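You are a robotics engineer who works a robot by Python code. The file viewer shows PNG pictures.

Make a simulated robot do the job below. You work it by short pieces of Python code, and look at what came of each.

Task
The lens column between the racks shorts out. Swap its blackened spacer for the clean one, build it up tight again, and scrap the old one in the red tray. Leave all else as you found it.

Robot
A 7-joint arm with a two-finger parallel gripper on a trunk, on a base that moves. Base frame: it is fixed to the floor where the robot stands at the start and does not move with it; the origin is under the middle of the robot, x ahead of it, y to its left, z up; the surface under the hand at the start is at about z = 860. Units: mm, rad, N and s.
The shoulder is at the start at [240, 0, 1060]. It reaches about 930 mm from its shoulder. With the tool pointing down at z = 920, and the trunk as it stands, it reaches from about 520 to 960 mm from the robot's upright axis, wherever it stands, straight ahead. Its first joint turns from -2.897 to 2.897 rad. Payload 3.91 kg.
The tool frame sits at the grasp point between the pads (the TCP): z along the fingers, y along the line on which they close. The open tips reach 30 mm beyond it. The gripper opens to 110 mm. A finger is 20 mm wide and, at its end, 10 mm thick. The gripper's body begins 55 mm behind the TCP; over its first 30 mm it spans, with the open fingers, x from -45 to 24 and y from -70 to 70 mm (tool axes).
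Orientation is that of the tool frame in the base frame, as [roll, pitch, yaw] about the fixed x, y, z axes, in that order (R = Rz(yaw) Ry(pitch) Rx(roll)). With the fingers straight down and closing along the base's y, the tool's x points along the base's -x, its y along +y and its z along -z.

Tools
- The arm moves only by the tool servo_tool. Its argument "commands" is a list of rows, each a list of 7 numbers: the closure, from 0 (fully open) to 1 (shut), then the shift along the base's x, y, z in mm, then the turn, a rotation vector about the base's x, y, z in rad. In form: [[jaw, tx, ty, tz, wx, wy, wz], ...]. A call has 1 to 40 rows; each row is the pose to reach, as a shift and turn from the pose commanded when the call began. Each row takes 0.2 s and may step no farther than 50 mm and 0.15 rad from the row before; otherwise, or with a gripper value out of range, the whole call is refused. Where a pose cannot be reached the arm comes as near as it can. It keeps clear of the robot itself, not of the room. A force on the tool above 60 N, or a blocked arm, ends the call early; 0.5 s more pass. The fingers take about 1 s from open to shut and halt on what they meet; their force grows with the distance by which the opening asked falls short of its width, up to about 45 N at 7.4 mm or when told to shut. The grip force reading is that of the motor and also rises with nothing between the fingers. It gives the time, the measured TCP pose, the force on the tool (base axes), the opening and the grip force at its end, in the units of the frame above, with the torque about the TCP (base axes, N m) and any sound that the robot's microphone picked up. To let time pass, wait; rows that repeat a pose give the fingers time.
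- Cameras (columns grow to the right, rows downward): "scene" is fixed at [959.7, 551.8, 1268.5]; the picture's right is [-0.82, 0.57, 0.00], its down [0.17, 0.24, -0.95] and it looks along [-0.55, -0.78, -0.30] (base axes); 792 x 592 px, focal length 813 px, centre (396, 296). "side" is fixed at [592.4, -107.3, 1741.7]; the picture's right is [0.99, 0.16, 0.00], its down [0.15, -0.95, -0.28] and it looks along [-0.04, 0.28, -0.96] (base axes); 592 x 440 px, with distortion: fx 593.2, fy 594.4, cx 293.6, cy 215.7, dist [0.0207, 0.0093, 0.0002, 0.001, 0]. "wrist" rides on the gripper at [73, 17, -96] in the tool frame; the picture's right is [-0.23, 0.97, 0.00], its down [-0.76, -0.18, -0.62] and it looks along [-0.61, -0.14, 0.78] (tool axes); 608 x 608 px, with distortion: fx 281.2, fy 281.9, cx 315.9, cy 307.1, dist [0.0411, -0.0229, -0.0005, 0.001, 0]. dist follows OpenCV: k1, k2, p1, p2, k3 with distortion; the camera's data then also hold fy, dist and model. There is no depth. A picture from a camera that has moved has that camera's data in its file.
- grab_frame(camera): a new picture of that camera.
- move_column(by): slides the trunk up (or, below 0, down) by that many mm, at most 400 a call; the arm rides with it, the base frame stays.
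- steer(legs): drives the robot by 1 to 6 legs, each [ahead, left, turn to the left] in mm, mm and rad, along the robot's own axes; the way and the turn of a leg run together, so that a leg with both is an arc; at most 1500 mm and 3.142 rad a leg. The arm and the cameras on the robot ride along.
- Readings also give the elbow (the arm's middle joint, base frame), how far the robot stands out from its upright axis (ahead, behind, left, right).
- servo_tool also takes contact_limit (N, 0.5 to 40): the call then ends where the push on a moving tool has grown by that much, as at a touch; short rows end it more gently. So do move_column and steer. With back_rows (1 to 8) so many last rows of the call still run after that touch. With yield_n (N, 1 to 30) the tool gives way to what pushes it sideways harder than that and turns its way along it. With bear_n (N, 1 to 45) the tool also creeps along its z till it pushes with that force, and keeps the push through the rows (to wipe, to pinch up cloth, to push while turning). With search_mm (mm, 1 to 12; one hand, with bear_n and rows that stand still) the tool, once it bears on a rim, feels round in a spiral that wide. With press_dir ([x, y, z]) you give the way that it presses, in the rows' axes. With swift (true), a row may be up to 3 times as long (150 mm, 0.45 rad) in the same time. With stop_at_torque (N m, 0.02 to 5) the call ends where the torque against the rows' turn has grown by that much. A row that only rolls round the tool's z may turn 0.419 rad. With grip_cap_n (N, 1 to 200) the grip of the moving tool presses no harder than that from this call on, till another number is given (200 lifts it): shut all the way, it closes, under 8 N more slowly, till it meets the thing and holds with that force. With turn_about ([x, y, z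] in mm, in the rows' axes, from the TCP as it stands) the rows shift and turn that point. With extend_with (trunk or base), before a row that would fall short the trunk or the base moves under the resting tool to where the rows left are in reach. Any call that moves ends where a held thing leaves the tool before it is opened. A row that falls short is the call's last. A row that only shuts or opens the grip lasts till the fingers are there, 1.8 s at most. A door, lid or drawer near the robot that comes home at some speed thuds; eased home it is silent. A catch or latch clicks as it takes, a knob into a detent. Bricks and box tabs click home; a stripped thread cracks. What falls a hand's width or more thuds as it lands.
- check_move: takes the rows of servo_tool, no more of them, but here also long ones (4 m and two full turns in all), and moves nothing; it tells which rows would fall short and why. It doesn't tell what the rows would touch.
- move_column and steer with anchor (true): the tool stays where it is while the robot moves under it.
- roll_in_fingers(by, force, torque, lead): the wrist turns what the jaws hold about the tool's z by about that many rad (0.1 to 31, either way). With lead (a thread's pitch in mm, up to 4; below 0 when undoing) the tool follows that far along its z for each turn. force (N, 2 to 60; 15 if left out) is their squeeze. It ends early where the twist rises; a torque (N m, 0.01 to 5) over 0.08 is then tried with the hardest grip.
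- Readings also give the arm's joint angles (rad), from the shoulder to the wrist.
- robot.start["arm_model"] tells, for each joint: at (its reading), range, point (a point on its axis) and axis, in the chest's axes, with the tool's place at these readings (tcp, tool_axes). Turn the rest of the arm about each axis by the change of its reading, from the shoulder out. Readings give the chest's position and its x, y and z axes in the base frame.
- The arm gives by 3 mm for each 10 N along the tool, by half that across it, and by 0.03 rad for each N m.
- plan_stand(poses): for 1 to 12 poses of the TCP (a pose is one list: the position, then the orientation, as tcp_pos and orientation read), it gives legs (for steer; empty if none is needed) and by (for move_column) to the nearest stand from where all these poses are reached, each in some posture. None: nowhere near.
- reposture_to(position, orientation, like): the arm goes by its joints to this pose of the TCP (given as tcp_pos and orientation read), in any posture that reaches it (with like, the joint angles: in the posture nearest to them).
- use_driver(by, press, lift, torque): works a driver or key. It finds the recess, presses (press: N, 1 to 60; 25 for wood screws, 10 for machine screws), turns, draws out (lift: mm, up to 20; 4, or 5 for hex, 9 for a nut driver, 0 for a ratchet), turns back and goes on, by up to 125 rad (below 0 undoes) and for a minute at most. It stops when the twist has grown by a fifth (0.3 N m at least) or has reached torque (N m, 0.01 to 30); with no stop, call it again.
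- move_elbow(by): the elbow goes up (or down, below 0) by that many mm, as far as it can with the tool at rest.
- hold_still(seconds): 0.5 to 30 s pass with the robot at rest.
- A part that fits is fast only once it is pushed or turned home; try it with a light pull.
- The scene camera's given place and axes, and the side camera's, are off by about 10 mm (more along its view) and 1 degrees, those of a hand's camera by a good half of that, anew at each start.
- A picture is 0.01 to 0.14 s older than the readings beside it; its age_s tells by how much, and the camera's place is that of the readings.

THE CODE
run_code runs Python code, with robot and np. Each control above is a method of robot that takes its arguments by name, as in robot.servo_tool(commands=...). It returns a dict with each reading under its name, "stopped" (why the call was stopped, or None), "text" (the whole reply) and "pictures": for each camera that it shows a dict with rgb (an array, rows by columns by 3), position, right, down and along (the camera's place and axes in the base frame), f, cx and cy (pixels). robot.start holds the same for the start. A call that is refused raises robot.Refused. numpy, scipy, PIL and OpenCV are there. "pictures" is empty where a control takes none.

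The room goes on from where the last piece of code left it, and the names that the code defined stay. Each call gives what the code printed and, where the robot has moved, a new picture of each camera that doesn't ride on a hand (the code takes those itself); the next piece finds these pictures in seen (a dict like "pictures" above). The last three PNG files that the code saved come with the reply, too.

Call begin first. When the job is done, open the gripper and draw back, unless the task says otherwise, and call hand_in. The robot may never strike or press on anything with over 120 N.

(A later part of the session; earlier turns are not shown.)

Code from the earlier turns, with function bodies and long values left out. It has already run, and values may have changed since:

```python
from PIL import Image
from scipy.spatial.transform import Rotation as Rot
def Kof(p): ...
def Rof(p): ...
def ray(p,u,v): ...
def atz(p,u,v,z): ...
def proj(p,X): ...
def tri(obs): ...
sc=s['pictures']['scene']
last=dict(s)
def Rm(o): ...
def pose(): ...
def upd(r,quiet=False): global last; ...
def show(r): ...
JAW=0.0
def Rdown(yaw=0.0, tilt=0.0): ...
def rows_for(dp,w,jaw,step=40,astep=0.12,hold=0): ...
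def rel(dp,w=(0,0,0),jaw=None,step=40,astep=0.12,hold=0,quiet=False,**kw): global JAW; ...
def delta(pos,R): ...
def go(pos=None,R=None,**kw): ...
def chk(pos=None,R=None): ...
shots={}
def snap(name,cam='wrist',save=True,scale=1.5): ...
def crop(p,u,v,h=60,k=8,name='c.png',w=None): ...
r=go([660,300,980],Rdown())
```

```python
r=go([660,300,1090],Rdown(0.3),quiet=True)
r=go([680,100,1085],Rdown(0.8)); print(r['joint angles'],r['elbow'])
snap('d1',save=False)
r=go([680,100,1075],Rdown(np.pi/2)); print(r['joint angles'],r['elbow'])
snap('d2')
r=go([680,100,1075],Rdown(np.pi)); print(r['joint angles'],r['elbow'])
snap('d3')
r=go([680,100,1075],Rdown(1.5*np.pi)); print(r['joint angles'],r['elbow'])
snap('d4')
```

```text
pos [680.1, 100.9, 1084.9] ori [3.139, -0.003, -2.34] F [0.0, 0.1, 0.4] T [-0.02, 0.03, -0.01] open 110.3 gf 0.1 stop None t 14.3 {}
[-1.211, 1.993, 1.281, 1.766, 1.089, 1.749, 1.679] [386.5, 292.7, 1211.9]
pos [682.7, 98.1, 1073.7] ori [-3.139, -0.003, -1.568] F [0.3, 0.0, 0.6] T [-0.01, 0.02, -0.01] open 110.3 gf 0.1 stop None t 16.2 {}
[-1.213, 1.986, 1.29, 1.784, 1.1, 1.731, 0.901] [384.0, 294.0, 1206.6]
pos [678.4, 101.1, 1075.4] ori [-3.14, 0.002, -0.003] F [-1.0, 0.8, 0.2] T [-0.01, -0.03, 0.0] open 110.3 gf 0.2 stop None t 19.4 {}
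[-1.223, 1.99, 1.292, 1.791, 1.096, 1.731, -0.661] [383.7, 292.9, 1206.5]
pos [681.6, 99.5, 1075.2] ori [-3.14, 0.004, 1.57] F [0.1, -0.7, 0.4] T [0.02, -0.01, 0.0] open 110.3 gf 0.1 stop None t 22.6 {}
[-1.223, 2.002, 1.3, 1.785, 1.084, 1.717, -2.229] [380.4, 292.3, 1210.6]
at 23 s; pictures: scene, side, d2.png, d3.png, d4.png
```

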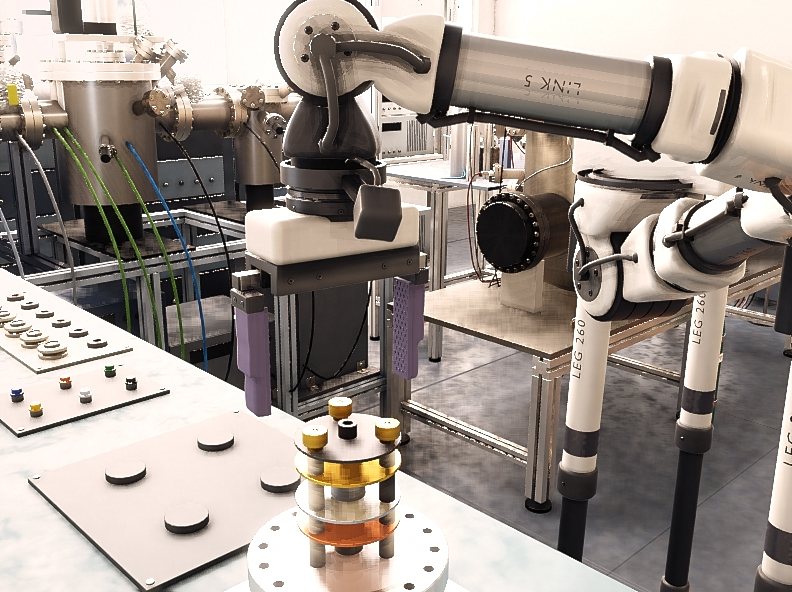

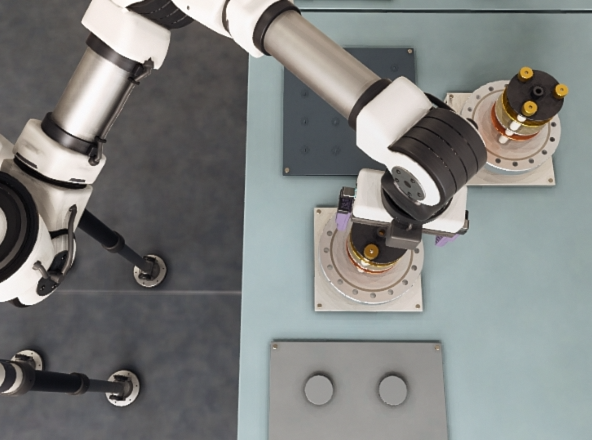

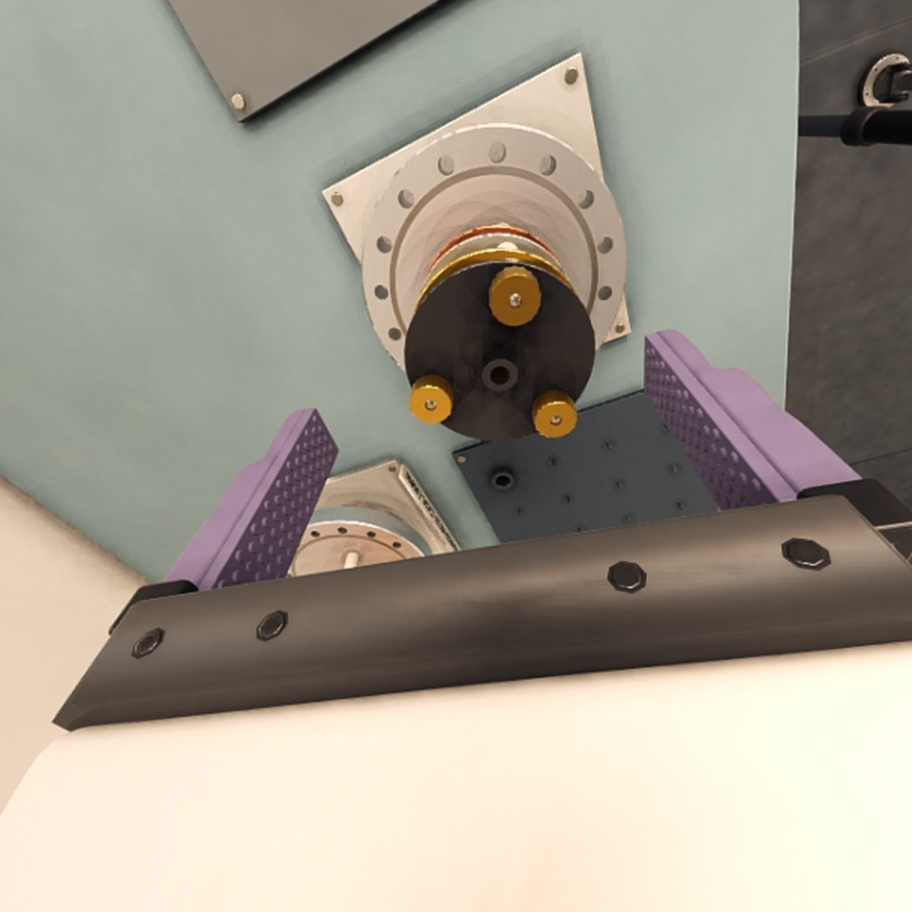

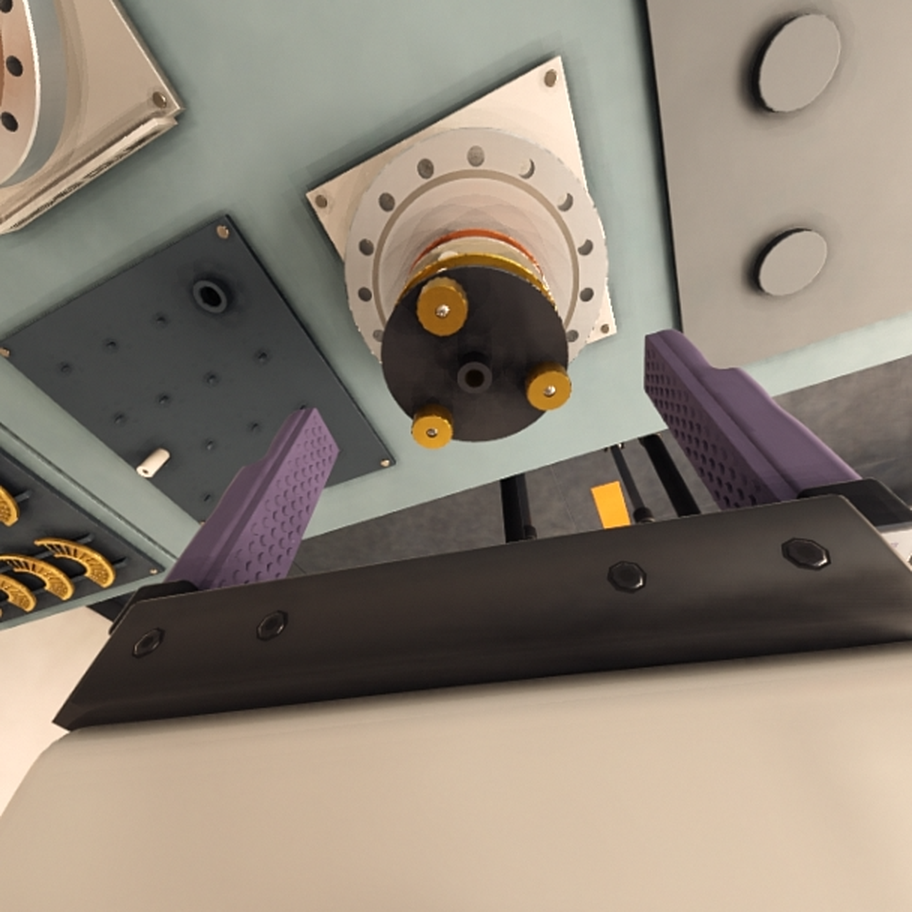

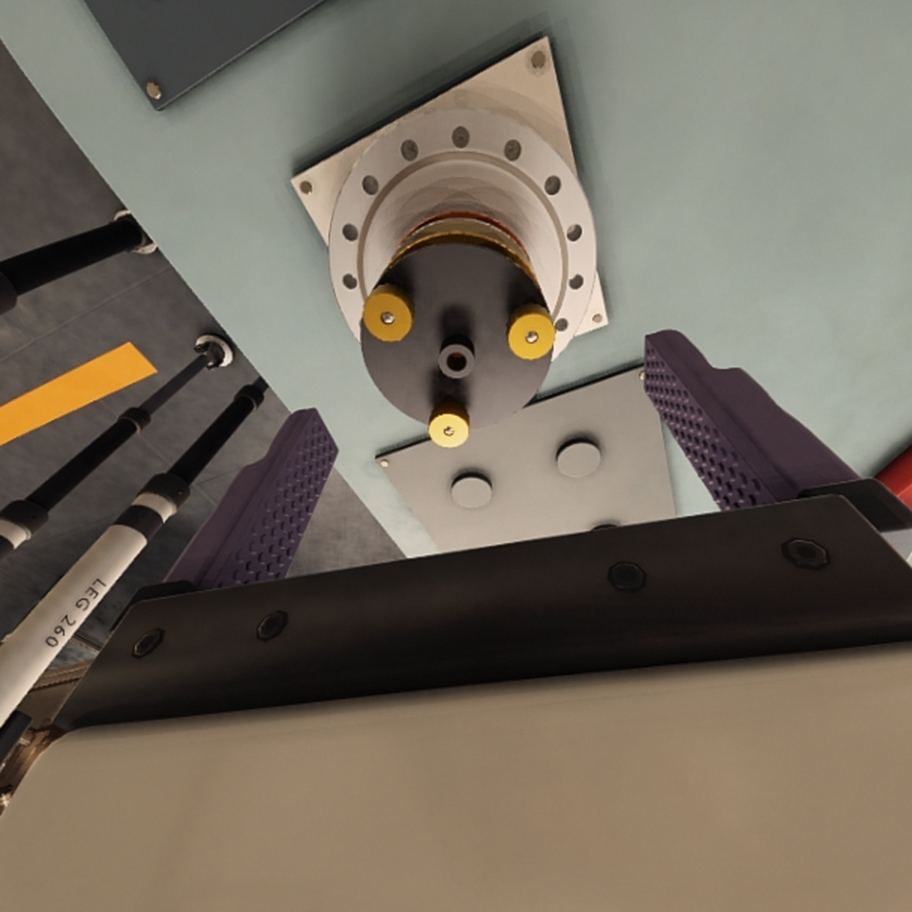

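```python
from scipy.optimize import least_squares
obs15={
'b1':dict(S1=(331,149),S2=(551,24),S3=(604,281),A=(406,283),B=(527,229),C=(502,355),T=(479,289),G1=(184,70),G2=(386,396),G3=(188,468),D1=(701,256)),
'b2':dict(S1=(351,248),S2=(561,145),S3=(609,359),A=(433,420),B=(546,381),C=(521,475),T=(499,423),G1=(211,179),G2=(397,458),D1=(702,338)),
'b3':dict(S1=(374,326),S2=(574,241),A=(458,520),B=(563,490),T=(518,520),G1=(244,267),G2=(409,506),D2=(680,88)),
'd2':dict(S4=(337,199),S1=(572,75),S2=(620,328),A=(516,299),C=(431,404),B=(556,419),T=(500,375),G2=(238,102),D1=(461,460)),
'd3':dict(S3=(321,201),S4=(550,77),S1=(604,328),C=(443,311),B=(432,432),A=(550,390),T=(475,376),D1=(223,232),D2=(385,463)),
'd4':dict(S2=(306,187),S3=(538,59),S4=(597,318),B=(388,318),C=(532,337),A=(449,430),T=(456,359),D2=(153,90),G1=(384,463)),
'c1':dict(D2=(260,198),D1=(429,471),S2=(226,330),S1=(67,403)),
'c2':dict(D2=(193,246),D1=(398,520),S2=(167,381)),
'c3':dict(D1=(439,448),S2=(147,232),S3=(337,468)),
'a1':dict(S1=(418,304),S2=(559,243),S3=(593,378),A=(483,421),B=(548,399),C=(533,455),G1=(328,263),G2=(436,450),D2=(626,143)),
'a2':dict(S4=(624,187),C=(874,50),G2=(559,248),G3=(335,346)),
}
OBS={k:{n:((u+.5)/1.5-.5,(v+.5)/1.5-.5) for n,(u,v) in d.items()} for k,d in obs15.items()}
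for k in ['b1','d2','d3','d4','c1']:
    p=shots[k]; print(k,p['Rt'].T@(p['position']-p['tcp']), (p['Rt'].T@Rof(p)).round(4).ravel().tolist())
names=sorted({n for d in OBS.values() for n in d})
P0={n:tri([(shots[k],*d[n]) for k,d in OBS.items() if n in d]) for n in names}
for n in names: print(n,P0[n])
```

```text
b1 [ 73.18  14.89 -96.93] [-0.225, -0.762, -0.6073, 0.9743, -0.1759, -0.1402, 0.0, -0.6233, 0.7821]
d2 [ 73.84  18.76 -96.73] [-0.2281, -0.7601, -0.6084, 0.9736, -0.1773, -0.1437, 0.0015, -0.6251, 0.7806]
d3 [ 73.27  18.83 -95.48] [-0.2279, -0.7617, -0.6067, 0.9737, -0.1775, -0.1428, 0.001, -0.6233, 0.782]
d4 [ 70.63  15.59 -95.41] [-0.2279, -0.7616, -0.6067, 0.9737, -0.1788, -0.1413, -0.0008, -0.623, 0.7823]
c1 [ 73.5   14.71 -97.3 ] [-0.2289, -0.7604, -0.6077, 0.9734, -0.1785, -0.1435, 0.0007, -0.6245, 0.7811]
A (array([ 663.07,   73.87, 1021.62]), [0.01, 0.17, 0.68, 1.8, 1.97, 0.85, 2.01])
B (array([ 654.74,  125.4 , 1021.98]), [0.38, 0.51, 1.17, 1.72, 1.78, 1.22, 1.61])
C (array([ 702.81,  106.83, 1023.29]), [0.24, 0.22, 1.41, 2.51, 1.07, 1.96, 1.74])
D1 (array([733.51, 255.88, 865.66]), [0.86, 0.81, 2.31, 3.14, 0.92, 1.14, 0.41])
D2 (array([530.41, 223.08, 863.99]), [1.72, 2.32, 1.93, 0.91, 1.1, 2.57])
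G1 (array([558.56, -49.63, 865.08]), [0.37, 0.34, 0.85, 1.77, 0.98])
G2 (array([789.94, -11.57, 867.31]), [1.36, 0.27, 0.67, 0.84, 1.83, 1.81])
G3 (array([ 828.  , -244.4 ,  863.45]), [0.1, 0.1])
S1 (array([613.26,  19.46, 865.37]), [0.31, 0.61, 0.49, 2.24, 2.33, 0.93, 2.85])
S2 (array([590.35, 163.49, 865.88]), [0.66, 0.82, 1.13, 2.39, 2.39, 1.12, 1.16, 0.63, 1.9])
S3 (array([735.21, 186.18, 865.34]), [1.06, 0.47, 2.42, 1.5, 0.78, 2.21])
S4 (array([756.83,  41.78, 868.31]), [1.66, 2.0, 0.99, 1.05])
T (array([ 673.65,  102.05, 1017.34]), [0.61, 0.63, 0.67, 1.73, 1.99, 0.46])
at 23 s; pictures: none, as the robot has not moved
```

```python
def camtool(p): return p['Rt'].T@(p['position']-p['tcp'])
for i in range(3):
    upd(robot.hold_still(seconds=0.5)); p=snap('t',save=False); print(p['position'],camtool(p))
for i in range(4):
    r=rel([0,0,5 if i%2==0 else -5]); p=snap('t',save=False); print('   ',p['position'],camtool(p))
    upd(robot.hold_still(seconds=0.5)); p=snap('t',save=False); print('   ',p['position'],camtool(p))
```

```text
pos [681.5, 99.5, 1075.1] ori [3.141, 0.002, 1.568] F [-0.3, -0.1, -1.2] T [-0.01, -0.02, 0.01] open 110.3 gf 0.1 stop None t 23.1 {}
[ 697.5  170.5 1170.2] [ 70.85  15.86 -95.23]
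pos [681.5, 99.5, 1075.1] ori [3.141, 0.002, 1.568] F [0.7, -0.7, 0.0] T [-0.01, 0.01, -0.02] open 110.3 gf 0.1 stop None t 23.6 {}
[ 697.5  170.5 1170.1] [ 70.85  15.86 -95.13]
pos [681.5, 99.5, 1075.1] ori [3.141, 0.002, 1.568] F [-0.2, -0.7, -0.1] T [-0.02, -0.01, 0.0] open 110.3 gf 0.0 stop None t 24.1 {}
[ 697.5  170.5 1170.2] [ 70.85  15.86 -95.23]
pos [679.9, 98.9, 1079.7] ori [3.141, 0.002, 1.568] F [0.2, 0.3, 0.8] T [0.01, 0.01, 0.02] open 110.3 gf 0.1 stop None t 24.6 {}
    [ 697.7  171.4 1175.9] [ 72.36  17.65 -96.33]
pos [679.9, 99.0, 1079.7] ori [3.141, 0.002, 1.568] F [-0.2, -0.8, -0.9] T [0.01, -0.02, 0.03] open 110.3 gf 0.0 stop None t 25.1 {}
    [ 697.7  171.5 1176. ] [ 72.36  17.65 -96.43]
pos [680.9, 99.5, 1074.9] ori [3.141, 0.002, 1.568] F [-0.2, 0.2, -1.1] T [-0.03, 0.01, 0.01] open 110.3 gf 0.0 stop None t 25.7 {}
    [ 697.7  170.7 1169.5] [ 71.06  16.66 -94.73]
pos [680.8, 99.4, 1075.0] ori [3.141, 0.002, 1.568] F [-0.4, -0.2, -1.2] T [0.02, -0.03, 0.02] open 110.3 gf 0.1 stop None t 26.2 {}
    [ 697.7  170.6 1169.6] [ 71.06  16.76 -94.73]
pos [680.1, 99.3, 1080.4] ori [3.141, 0.002, 1.568] F [-0.6, -0.5, 0.0] T [-0.04, 0.01, 0.01] open 110.3 gf 0.0 stop None t 26.8 {}
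    [ 697.4  170.4 1175.6] [ 70.96  17.16 -95.33]
pos [680.2, 99.4, 1080.3] ori [3.141, 0.002, 1.568] F [0.2, -0.8, -1.0] T [0.01, 0.06, -0.03] open 110.3 gf 0.1 stop None t 27.3 {}
    [ 697.4  170.5 1175.4] [ 70.96  17.06 -95.23]
pos [681.1, 99.1, 1075.8] ori [3.141, 0.002, 1.568] F [0.1, -0.3, -0.1] T [0.01, 0.01, 0.0] open 110.3 gf 0.0 stop None t 27.8 {}
    [ 698.4  170.3 1169.7] [ 71.06  17.16 -94.03]
pos [681.0, 99.0, 1076.0] ori [3.141, 0.002, 1.568] F [0.4, 0.1, 0.0] T [0.0, -0.01, -0.01] open 110.3 gf 0.1 stop None t 28.3 {}
    [ 698.3  170.2 1170. ] [ 71.06  17.16 -94.13]
at 28 s; pictures: scene, side
```

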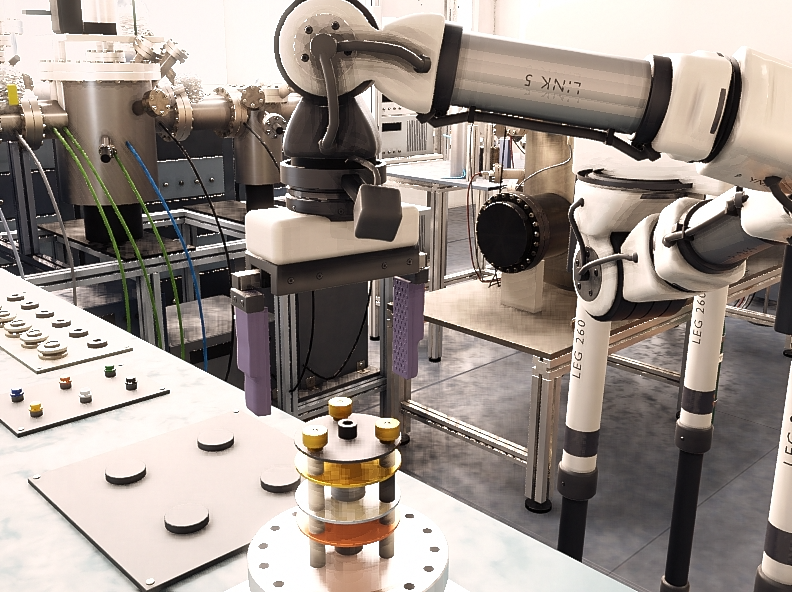

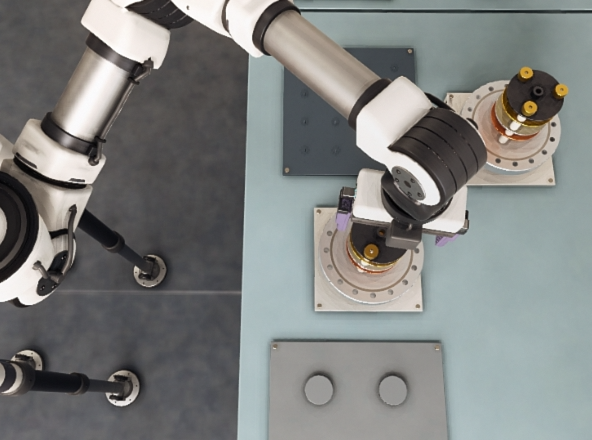

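```python
CP=np.array([680.7,99.2,1075.2]); CR=Rdown(1.5*np.pi); NE=6
LOG=[]
def sync(r,moved_ok,dp=None,w=None,free=True):
    global CP,CR,NE
    mp=np.array(r['tcp_pos']);mR=Rm(r['orientation'])
    if moved_ok:
        CP=CP+dp; CR=Rot.from_rotvec(w).as_matrix()@CR
        if free:
            NE=min(NE+1,40)
            if NE<40:
                CP=CP+(mp-CP)/NE
                CR=Rot.from_rotvec(Rot.from_matrix(mR@CR.T).as_rotvec()/NE).as_matrix()@CR
    else:
        CP=mp;CR=mR;NE=1
    LOG.append((CP.copy(),mp,Rot.from_matrix(mR@CR.T).as_rotvec()))
def rel(dp,w=(0,0,0),jaw=None,step=40,astep=0.12,hold=0,quiet=False,free=True,**kw):
    global JAW
    if jaw is not None: JAW=jaw
    dp=np.array(dp,float);w=np.array(w,float)
    rows=rows_for(dp,w,JAW,step,astep,hold)
    assert len(rows)<=40,len(rows)
    r=upd(robot.servo_tool(commands=rows,**kw),True)
    short='out of reach' in r['text']
    ok=r['stopped'] is None and not short and not any(k in kw for k in('bear_n','yield_n','extend_with'))
    sync(r,ok,dp,w,free)
    if not quiet or not ok: show(r)
    if short or 'sound' in r['text'] or 'heard' in r['text']: print(r['text'])
    return r
def delta(pos,R):
    return (np.array(pos,float)-CP if pos is not None else np.zeros(3)),(Rot.from_matrix(R@CR.T).as_rotvec() if R is not None else np.zeros(3))
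def show(r):
    print('cmd',CP,'pos',r['tcp_pos'],'ori',r['orientation'],'F',r['contact_force'],'T',r['ft_torque'],'open',r['opening'],'gf',r['gripper_force'],'stop',r['stopped'],'t',r['clock'])
def snap(name,cam='wrist',save=True,scale=1.5):
    p=robot.grab_frame(camera=cam)['pictures'][cam]
    p['tcp'],p['Rt']=pose(); p['cp']=CP.copy();p['cR']=CR.copy();p['opening']=last['opening']; shots[name]=p
    if save: Image.fromarray(p['rgb']).resize((int(p['rgb'].shape[1]*scale),int(p['rgb'].shape[0]*scale)),Image.LANCZOS).save(name+'.png')
    return p
def Rdown(yaw=0.,tilt=0.):
    # tilt>0: fingers lean away from the camera side
    return Rot.from_rotvec([0,0,yaw]).as_matrix()@Rot.from_rotvec([0,-tilt,0]).as_matrix()@np.diag([-1.,1,-1])
print(Rdown(1.5*np.pi,0.6))
go([665,200,1075],Rdown(1.5*np.pi)); snap('e0',save=False)
chk([665,195,1010],Rdown(1.5*np.pi,0.6))
```

```text
[[ 0.    1.   -0.  ]
 [ 0.83 -0.   -0.56]
 [-0.56  0.   -0.83]]
cmd [ 664.74  200.04 1074.91] pos [663.2, 200.3, 1074.4] ori [3.141, 0.004, 1.567] F [0.2, -0.7, -0.4] T [0.05, -0.04, -0.01] open 110.3 gf 0.1 stop None t 29.4
every row is in reach
at 29 s; pictures: scene, side
```

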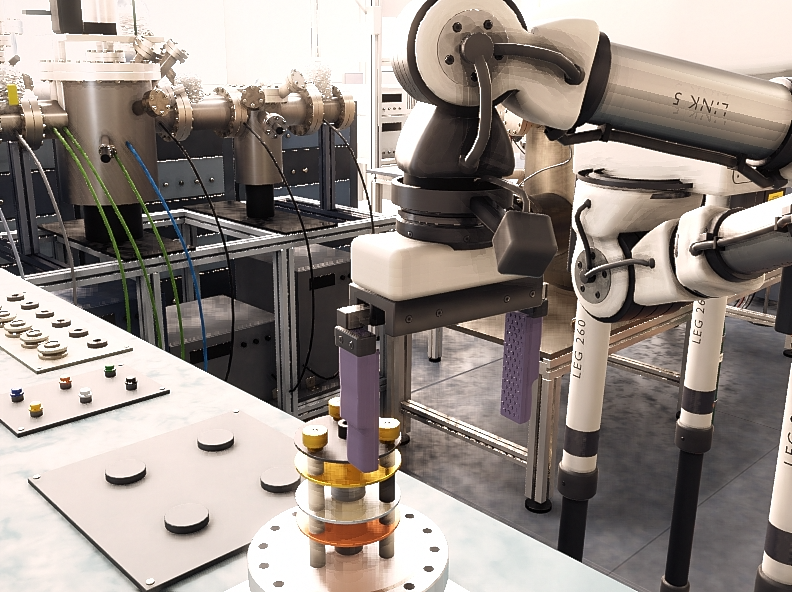

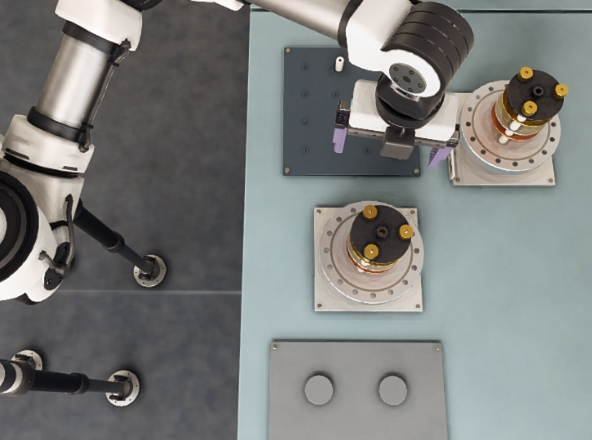

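```python
r=go([665,195,1020],Rdown(1.5*np.pi,0.65)); print(r['joint angles'],r['elbow'])
p=snap('e1')
uv=proj(p,[673,102,970])[0]; print(uv)
crop(p,*uv,h=100,k=5,name='c.png')
crop(sc,347,490,h=100,k=5,name='c2.png',w=80)
```

```text
cmd [ 665.23  195.18 1019.91] pos [666.8, 196.4, 1019.3] ori [3.135, 0.652, 1.561] F [-0.4, -0.7, 0.2] T [-0.03, 0.01, 0.01] open 110.3 gf 0.0 stop None t 31.0
[-1.436, 1.606, 1.272, 1.616, 0.878, 1.691, -1.895] [321.3, 351.5, 1074.3]
[338.21 270.75]
at 31 s; pictures: scene, side, e1.png, c.png, c2.png
```

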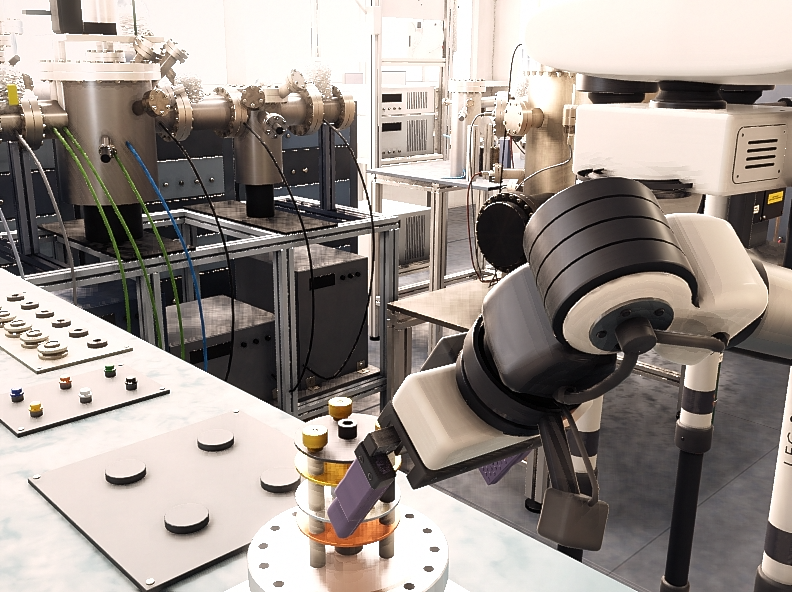

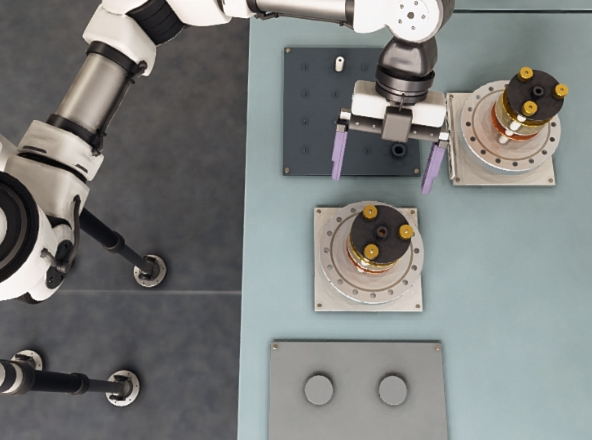

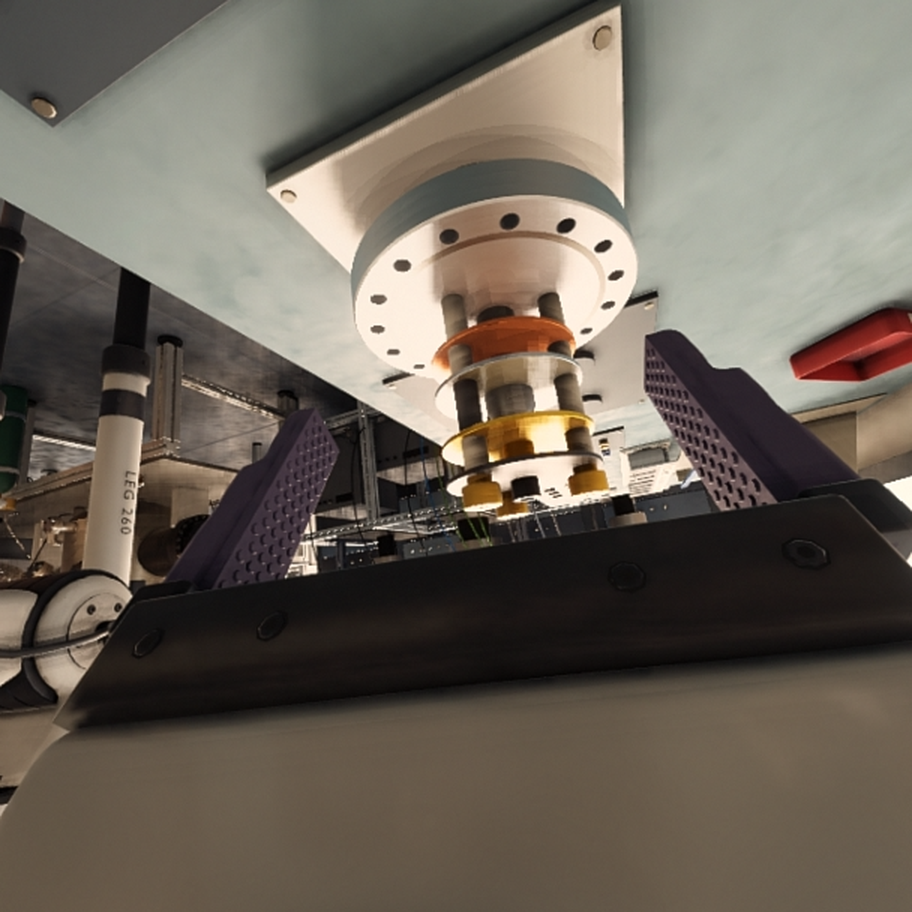

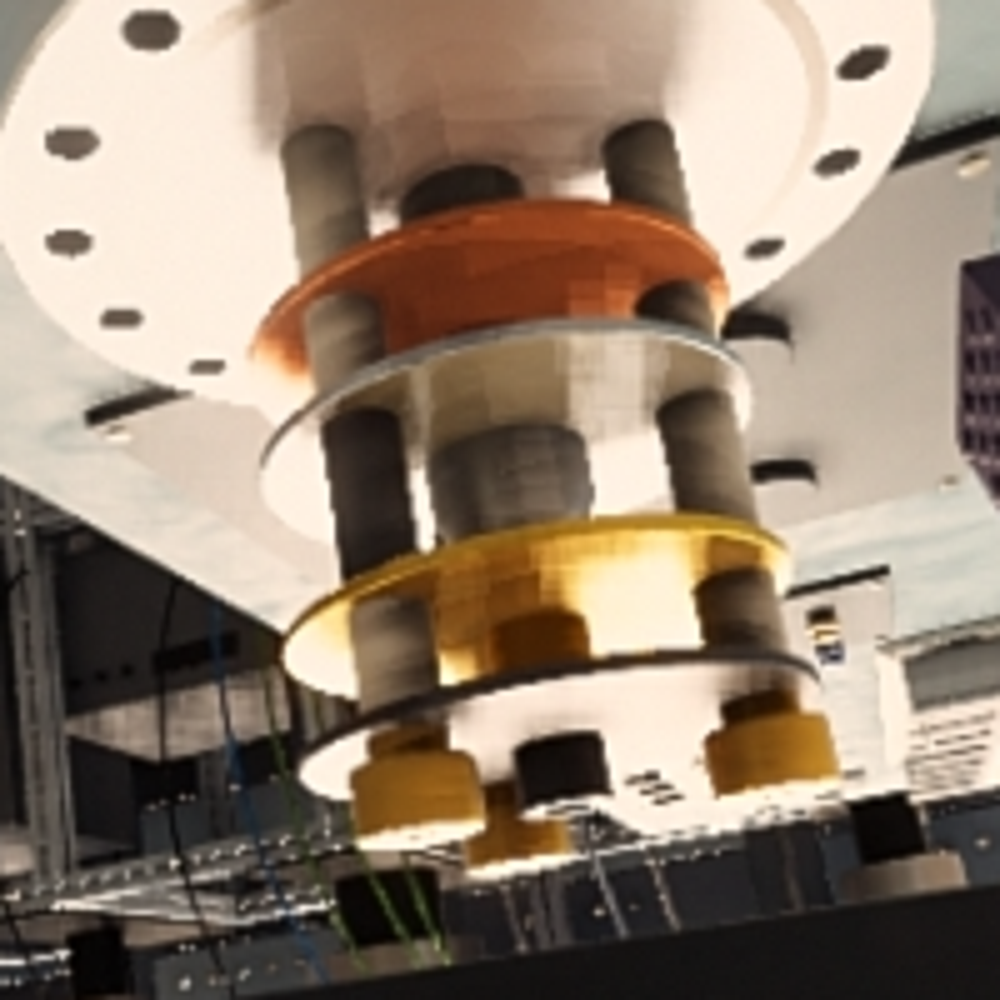

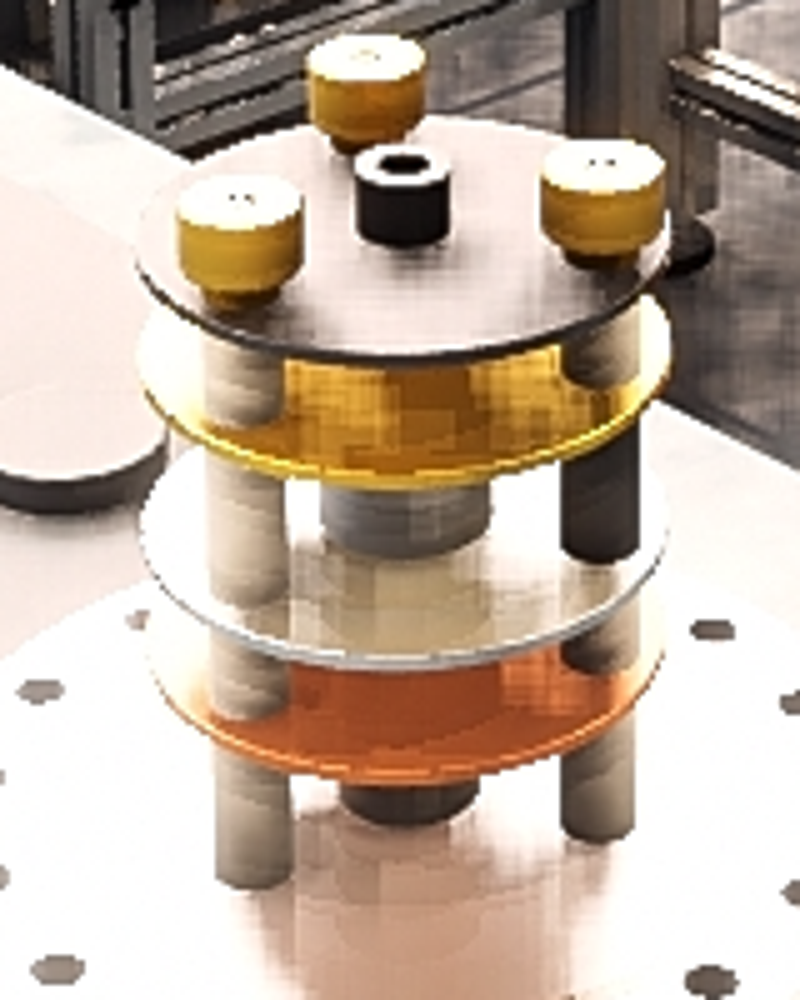

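```python
go([665,200,1080],Rdown(1.5*np.pi),quiet=True)
go([675,100,1090],Rdown(np.pi),quiet=True); snap('e2',save=False)
go([675,0,1080],Rdown(np.pi/2),quiet=True); snap('e3',save=False)
chk([680,10,1020],Rdown(np.pi/2,0.6))
r=go([680,10,1020],Rdown(np.pi/2,0.6)); print(r['joint angles'],r['elbow'])
p=snap('e4')
uv=proj(p,[673,102,970])[0]; print(uv)
crop(p,*uv,h=100,k=5,name='c.png')
```

```text
every row is in reach
cmd [ 680.01   10.09 1020.01] pos [680.1, 11.1, 1020.1] ori [-3.138, 0.601, -1.568] F [-0.1, -0.6, -0.7] T [0.01, -0.03, 0.01] open 110.3 gf 0.1 stop None t 40.5
[-0.785, 2.042, 1.531, 1.911, 1.395, 1.99, 0.508] [488.2, 201.6, 1217.1]
[338.75 276.29]
at 40 s; pictures: scene, side, e4.png, c.png
```

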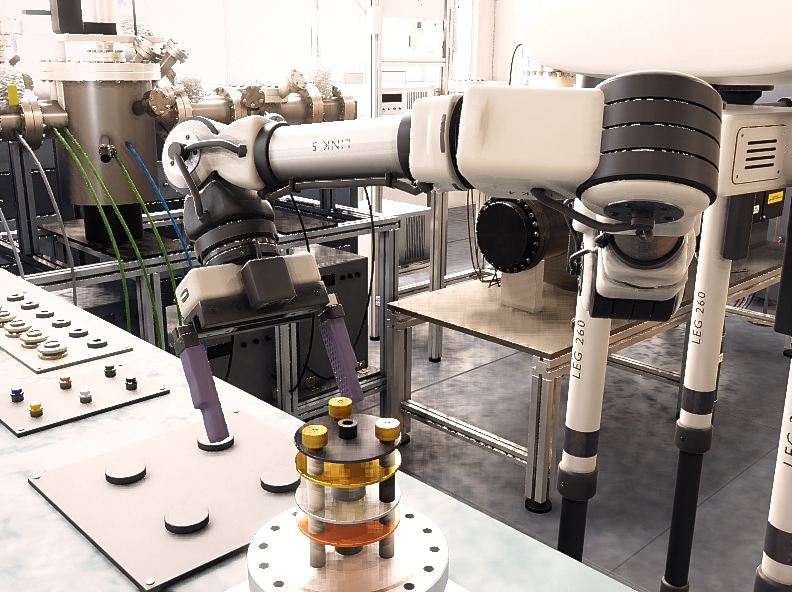

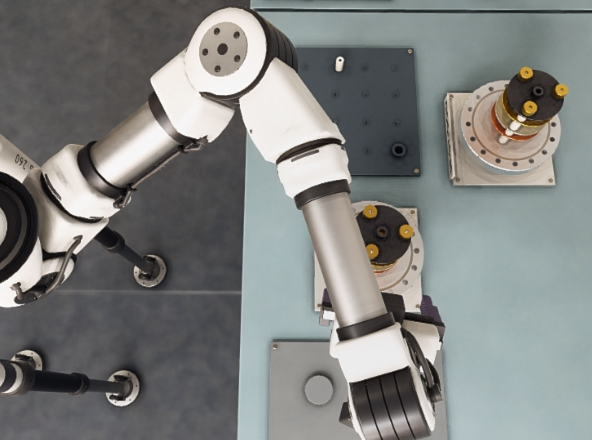

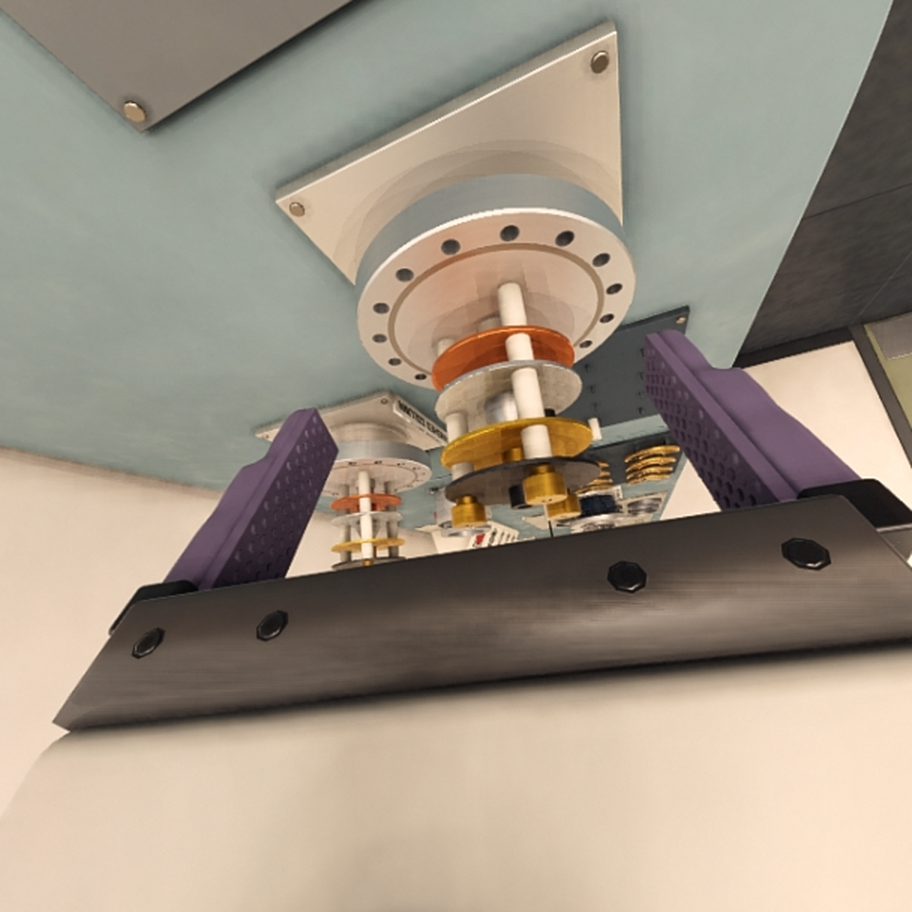

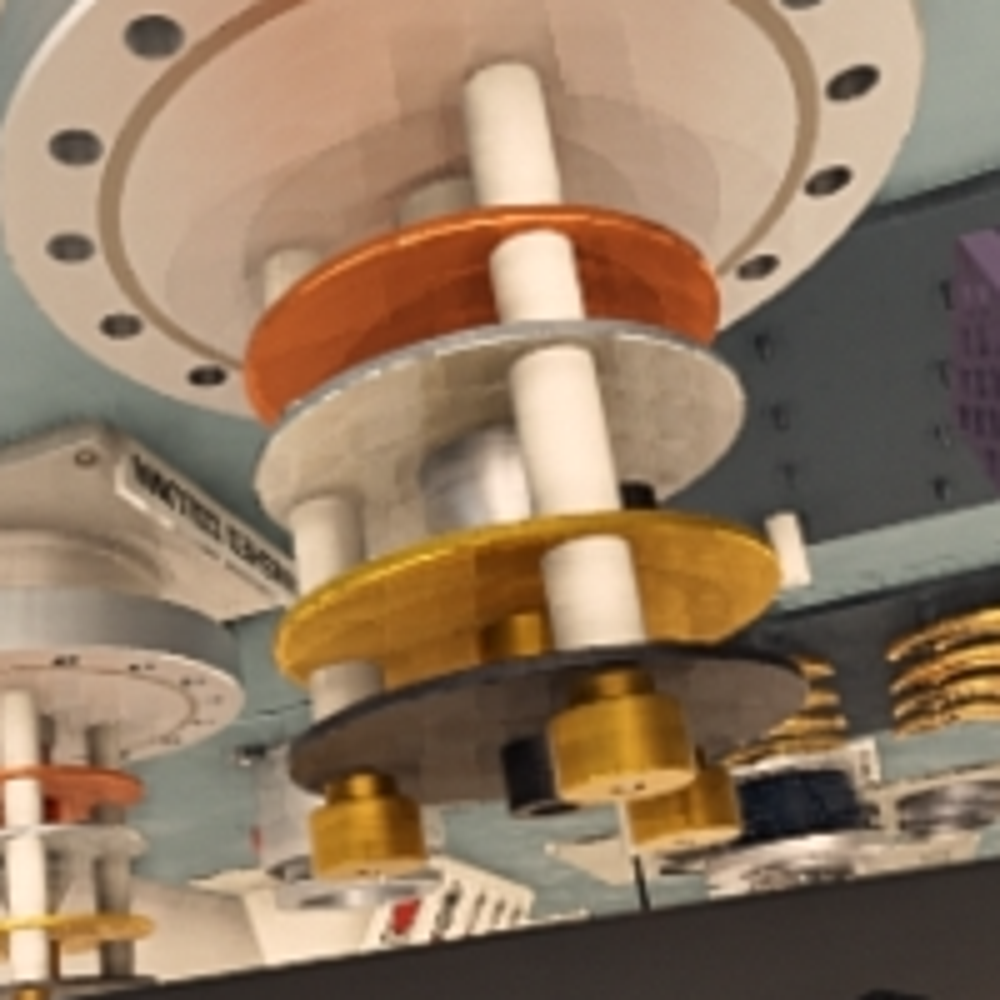

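```python
go([680,0,1080],Rdown(np.pi/2),quiet=True)
obs15['e1']=dict(S2=(288,196),S3=(602,38),D2=(44,108),G2=(650,303))
obs15['e4']=dict(S4=(297,208),S1=(600,62),G2=(135,110),D2=(681,321))
OBS={k:{n:((u+.5)/1.5-.5,(v+.5)/1.5-.5) for n,(u,v) in d.items()} for k,d in obs15.items()}
Kw=Kof(shots['b1']);Dw=np.array(shots['b1']['dist'],float)
HE_t=np.array([73,17,-96.]); HE_R=Rot.from_matrix(np.array([shots[k]['Rt'].T@Rof(shots[k]) for k in OBS])).mean().as_matrix()
HE_t0=HE_t.copy();HE_R0=HE_R.copy()
def pj(Xc):
    x=Xc[...,0]/Xc[...,2];y=Xc[...,1]/Xc[...,2];r2=x*x+y*y
    k=1+Dw[0]*r2+Dw[1]*r2*r2
    xd=x*k+2*Dw[2]*x*y+Dw[3]*(r2+2*x*x);yd=y*k+Dw[2]*(r2+2*y*y)+2*Dw[3]*x*y
    return np.stack([Kw[0,0]*xd+Kw[0,2],Kw[1,1]*yd+Kw[1,2]],-1)
def mkcam(p,tp,tR):
    q=dict(p);R=tR@HE_R;q['position']=tp+tR@HE_t;q['right'],q['down'],q['along']=R.T;q['tp']=tp;q['tR']=tR;return q
def BA(OBS,PT,sp=0.4):
    global HE_t,HE_R
    ks=list(OBS);ns=sorted({n for d in OBS.values() for n in d});ix={n:i for i,n in enumerate(ns)}
    data=[(np.array([ix[n] for n in OBS[k]]),np.array(list(OBS[k].values()))) for k in ks]
    def un(x):
        return HE_t0+x[:3],HE_R0@Rot.from_rotvec(x[3:6]/100).as_matrix(),x[6:6+6*len(ks)].reshape(-1,6),x[6+6*len(ks):].reshape(-1,3)
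    def f(x):
        t,R,V,P=un(x);res=[x[:3]/6,x[3:6]/1.0]
        for k,v,(ii,uv) in zip(ks,V,data):
            p=shots[k];tp=p['tcp']+v[:3];tR=Rot.from_rotvec(v[3:]/100).as_matrix()@p['Rt']
            Xc=(P[ii]-(tp+tR@t))@(tR@R)
            res+= [((pj(Xc)-uv)/sp).ravel(),v[:3]/1.0,v[3:]/0.25]
        return np.concatenate(res)
    x0=np.r_[np.zeros(6+6*len(ks)),np.array([PT[n] for n in ns]).ravel()]
    so=least_squares(f,x0,loss='soft_l1',f_scale=1.5,max_nfev=40)
    t,R,V,P=un(so.x);HE_t,HE_R=t,R
    cov=np.linalg.inv(so.jac.T@so.jac);print('HE',t,so.x[3:6]/100*57.3,'sd',np.sqrt(np.diag(cov))[:6])
    cams={}
    for k,v,(ii,uv) in zip(ks,V,data):
        p=shots[k];cams[k]=mkcam(p,p['tcp']+v[:3],Rot.from_rotvec(v[3:]/100).as_matrix()@p['Rt'])
        e=proj(cams[k],P[ii])-uv
        print(k,len(ii),'dv',v,'rms %.2f max %.2f'%(np.sqrt((e**2).mean()),np.abs(e).max()), 'vs cmd',(cams[k]['tp']-p['cp']) if 'cp' in p else '')
    return {n:P[ix[n]] for n in ns},cams
PT,cams=BA(OBS,{n:P0[n][0] for n in P0})
for n in PT: print(n,PT[n])
```

```text
HE [ 72.61  16.49 -99.41] [ 0.09 -0.28  0.06] sd [0.62 0.5  1.57 0.15 0.19 0.2 ]
b1 11 dv [ 0.18  0.51  0.37 -0.08  0.06  0.31] rms 0.26 max 0.55 vs cmd 
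b2 10 dv [-0.07  0.26 -0.34  0.04 -0.02  0.09] rms 0.22 max 0.43 vs cmd 
b3 8 dv [ 0.17  0.72  0.05  0.06  0.35 -0.1 ] rms 0.34 max 0.77 vs cmd 
d2 9 dv [-0.74  0.5   0.37 -0.04 -0.04 -0.19] rms 0.26 max 0.57 vs cmd 
d3 9 dv [ 0.39  0.27  0.34 -0.01  0.    0.04] rms 0.22 max 0.43 vs cmd 
d4 9 dv [-0.3   0.23 -0.07  0.04 -0.17 -0.07] rms 0.23 max 0.52 vs cmd 
c1 4 dv [-0.68 -0.18  0.97 -0.04 -0.04 -0.05] rms 0.21 max 0.40 vs cmd 
c2 3 dv [-0.03 -0.29 -0.19  0.01 -0.02 -0.1 ] rms 0.07 max 0.13 vs cmd 
c3 3 dv [ 0.02  0.46  0.32 -0.   -0.12 -0.1 ] rms 0.26 max 0.51 vs cmd 
a1 9 dv [ 0.55 -0.57 -0.39  0.05 -0.05  0.22] rms 0.37 max 0.92 vs cmd 
a2 4 dv [ 0.28 -1.04 -0.93 -0.09 -0.06 -0.14] rms 0.42 max 0.83 vs cmd 
e1 4 dv [ 0.02 -0.49 -0.41 -0.14  0.14  0.11] rms 0.22 max 0.35 vs cmd [ 1.6   0.74 -1.02]
e4 4 dv [ 0.11 -0.5  -0.09 -0.07 -0.04 -0.07] rms 0.05 max 0.08 vs cmd [0.2  0.51 0.01]
A [ 663.12   75.17 1024.63]
B [ 655.08  126.82 1025.04]
C [ 703.58  108.05 1025.21]
D1 [734.02 256.47 868.85]
D2 [530.3  224.75 868.04]
G1 [557.54 -48.99 867.37]
G2 [792.47 -12.22 865.87]
G3 [ 828.4  -246.12  865.5 ]
S1 [612.88  20.03 867.96]
S2 [590.28 164.35 869.08]
S3 [734.83 187.21 869.18]
S4 [758.25  42.62 867.67]
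T [ 673.97  103.68 1020.44]
at 42 s; pictures: scene, side
```

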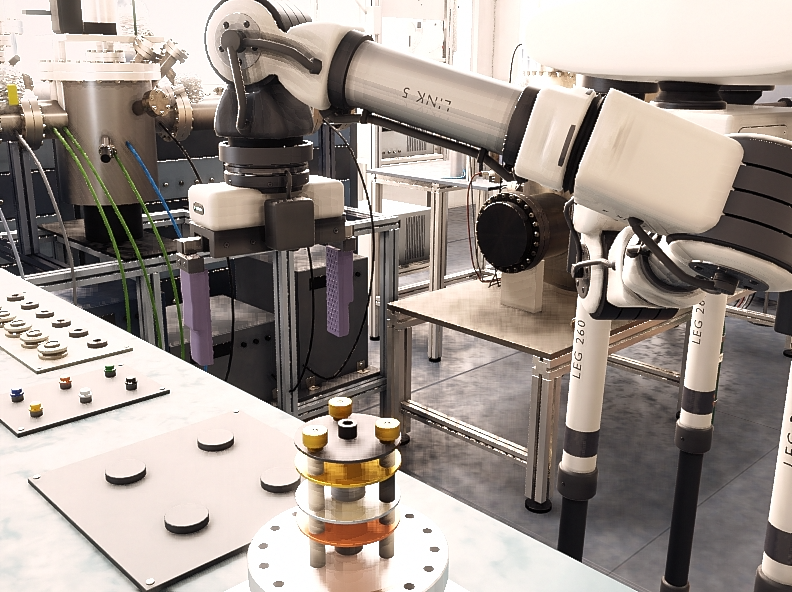

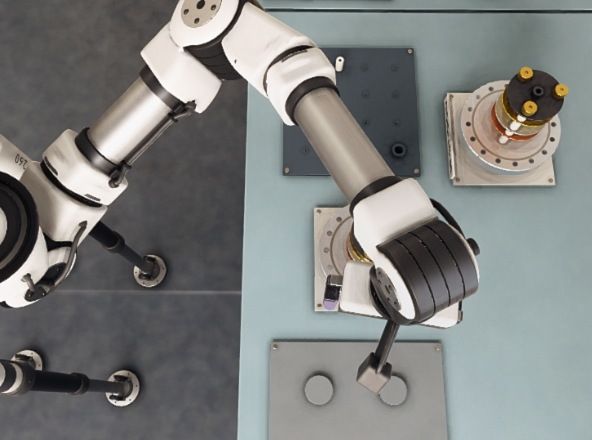

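```python
from scipy.ndimage import map_coordinates, gaussian_filter
from PIL import ImageDraw
def sample(p,X,order=1):
    sh=X.shape[:-1];uv=projf(p,X.reshape(-1,3))
    im=p['rgb'].astype(np.float32)
    return np.stack([map_coordinates(im[...,c],[uv[:,1],uv[:,0]],order=order,mode='constant',cval=0) for c in range(3)],-1).reshape(*sh,3)
def projf(p,X):
    X=np.atleast_2d(X)
    if p['rgb'].shape[0]==608: return pj((X-p['position'])@Rof(p))
    return proj(p,X)
def rect(p,c,half,res=0.2,gain=1.):
    # picture: right = +x, up = +y
    g=np.arange(-half,half+1e-6,res);X=np.stack(np.meshgrid(c[0]+g,c[1]-g),-1);X=np.concatenate([X,np.full(X.shape[:2]+(1,),c[2])],-1)
    return np.clip(sample(p,X,3)*gain,0,255).astype(np.uint8)
def circ(c,r,n=72):
    a=np.linspace(0,2*np.pi,n+1);return np.array(c,float)+r*np.c_[np.cos(a),np.sin(a),0*a]
def overlay(p,curves,X,h=80,k=6,name='o.png',gain=1.,rot=False):
    u,v=np.round(projf(p,np.array(X,float))[0]).astype(int)
    im=crop(p,u,v,h,k,None)
    if gain!=1: im=Image.fromarray(np.clip(np.array(im)*gain,0,255).astype(np.uint8))
    d=ImageDraw.Draw(im)
    for cu in curves:
        q=(projf(p,np.array(cu,float))-[u-h,v-h]+.5)*k-.5
        if len(q)==1: d.ellipse([q[0,0]-2,q[0,1]-2,q[0,0]+2,q[0,1]+2],fill=(0,255,0))
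        else:
            for a in q: d.ellipse([a[0]-.8,a[1]-.8,a[0]+.8,a[1]+.8],fill=(0,255,255))
    if rot: im=im.rotate(180)
    if name: im.save(name)
    return im
def s15(U,V): return (U+.5)/1.5-.5,(V+.5)/1.5-.5
# flange holes
print(tri([(cams['d2'],*s15(498,152)),(cams['e4'],*s15(510,233))]))
print(tri([(cams['d4'],*s15(461,136)),(cams['e1'],*s15(510,221))]))
CC=(PT['A']+PT['B']+PT['C'])/3;print(CC)
# z on rod axis from a pixel of the front edge
def zat(p,u,v,xy,r=0):
    o,d=ray(p,u,v);h=np.linalg.norm(d[:2]);t=((np.array(xy[:2])-o[:2])@d[:2]/h-r)/h;return o[2]+t*d[2]
e4=cams['e4'];u0,v0=339-100,276-100
for nm,(U,V),xy,r in [('flange',(500,62),PT['A'],6),('cu top',(530,231),PT['A'],6),('ag top',(550,346),PT['A'],6),('au top',(585,536),PT['A'],6),('blk top',(607,668),PT['A'],6),('nut head bottom',(615,697),PT['A'],9),('nut top',(625,771),PT['A'],9)]:
    print(nm,zat(e4,u0+(U+.5)/5-.5,v0+(V+.5)/5-.5,xy,r))
```

```text
(array([658.48,  40.04, 917.84]), [0.03, 0.03])
(array([689.64, 167.22, 918.57]), [0.13, 0.13])
[ 673.93  103.34 1024.96]
flange 917.6968025031257
cu top 946.4621046718104
ag top 964.7841918875504
au top 993.0889236536194
blk top 1011.3004261305595
nut head bottom 1016.0141088433647
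nut top 1025.4107201533916
at 42 s; pictures: none, as the robot has not moved
```

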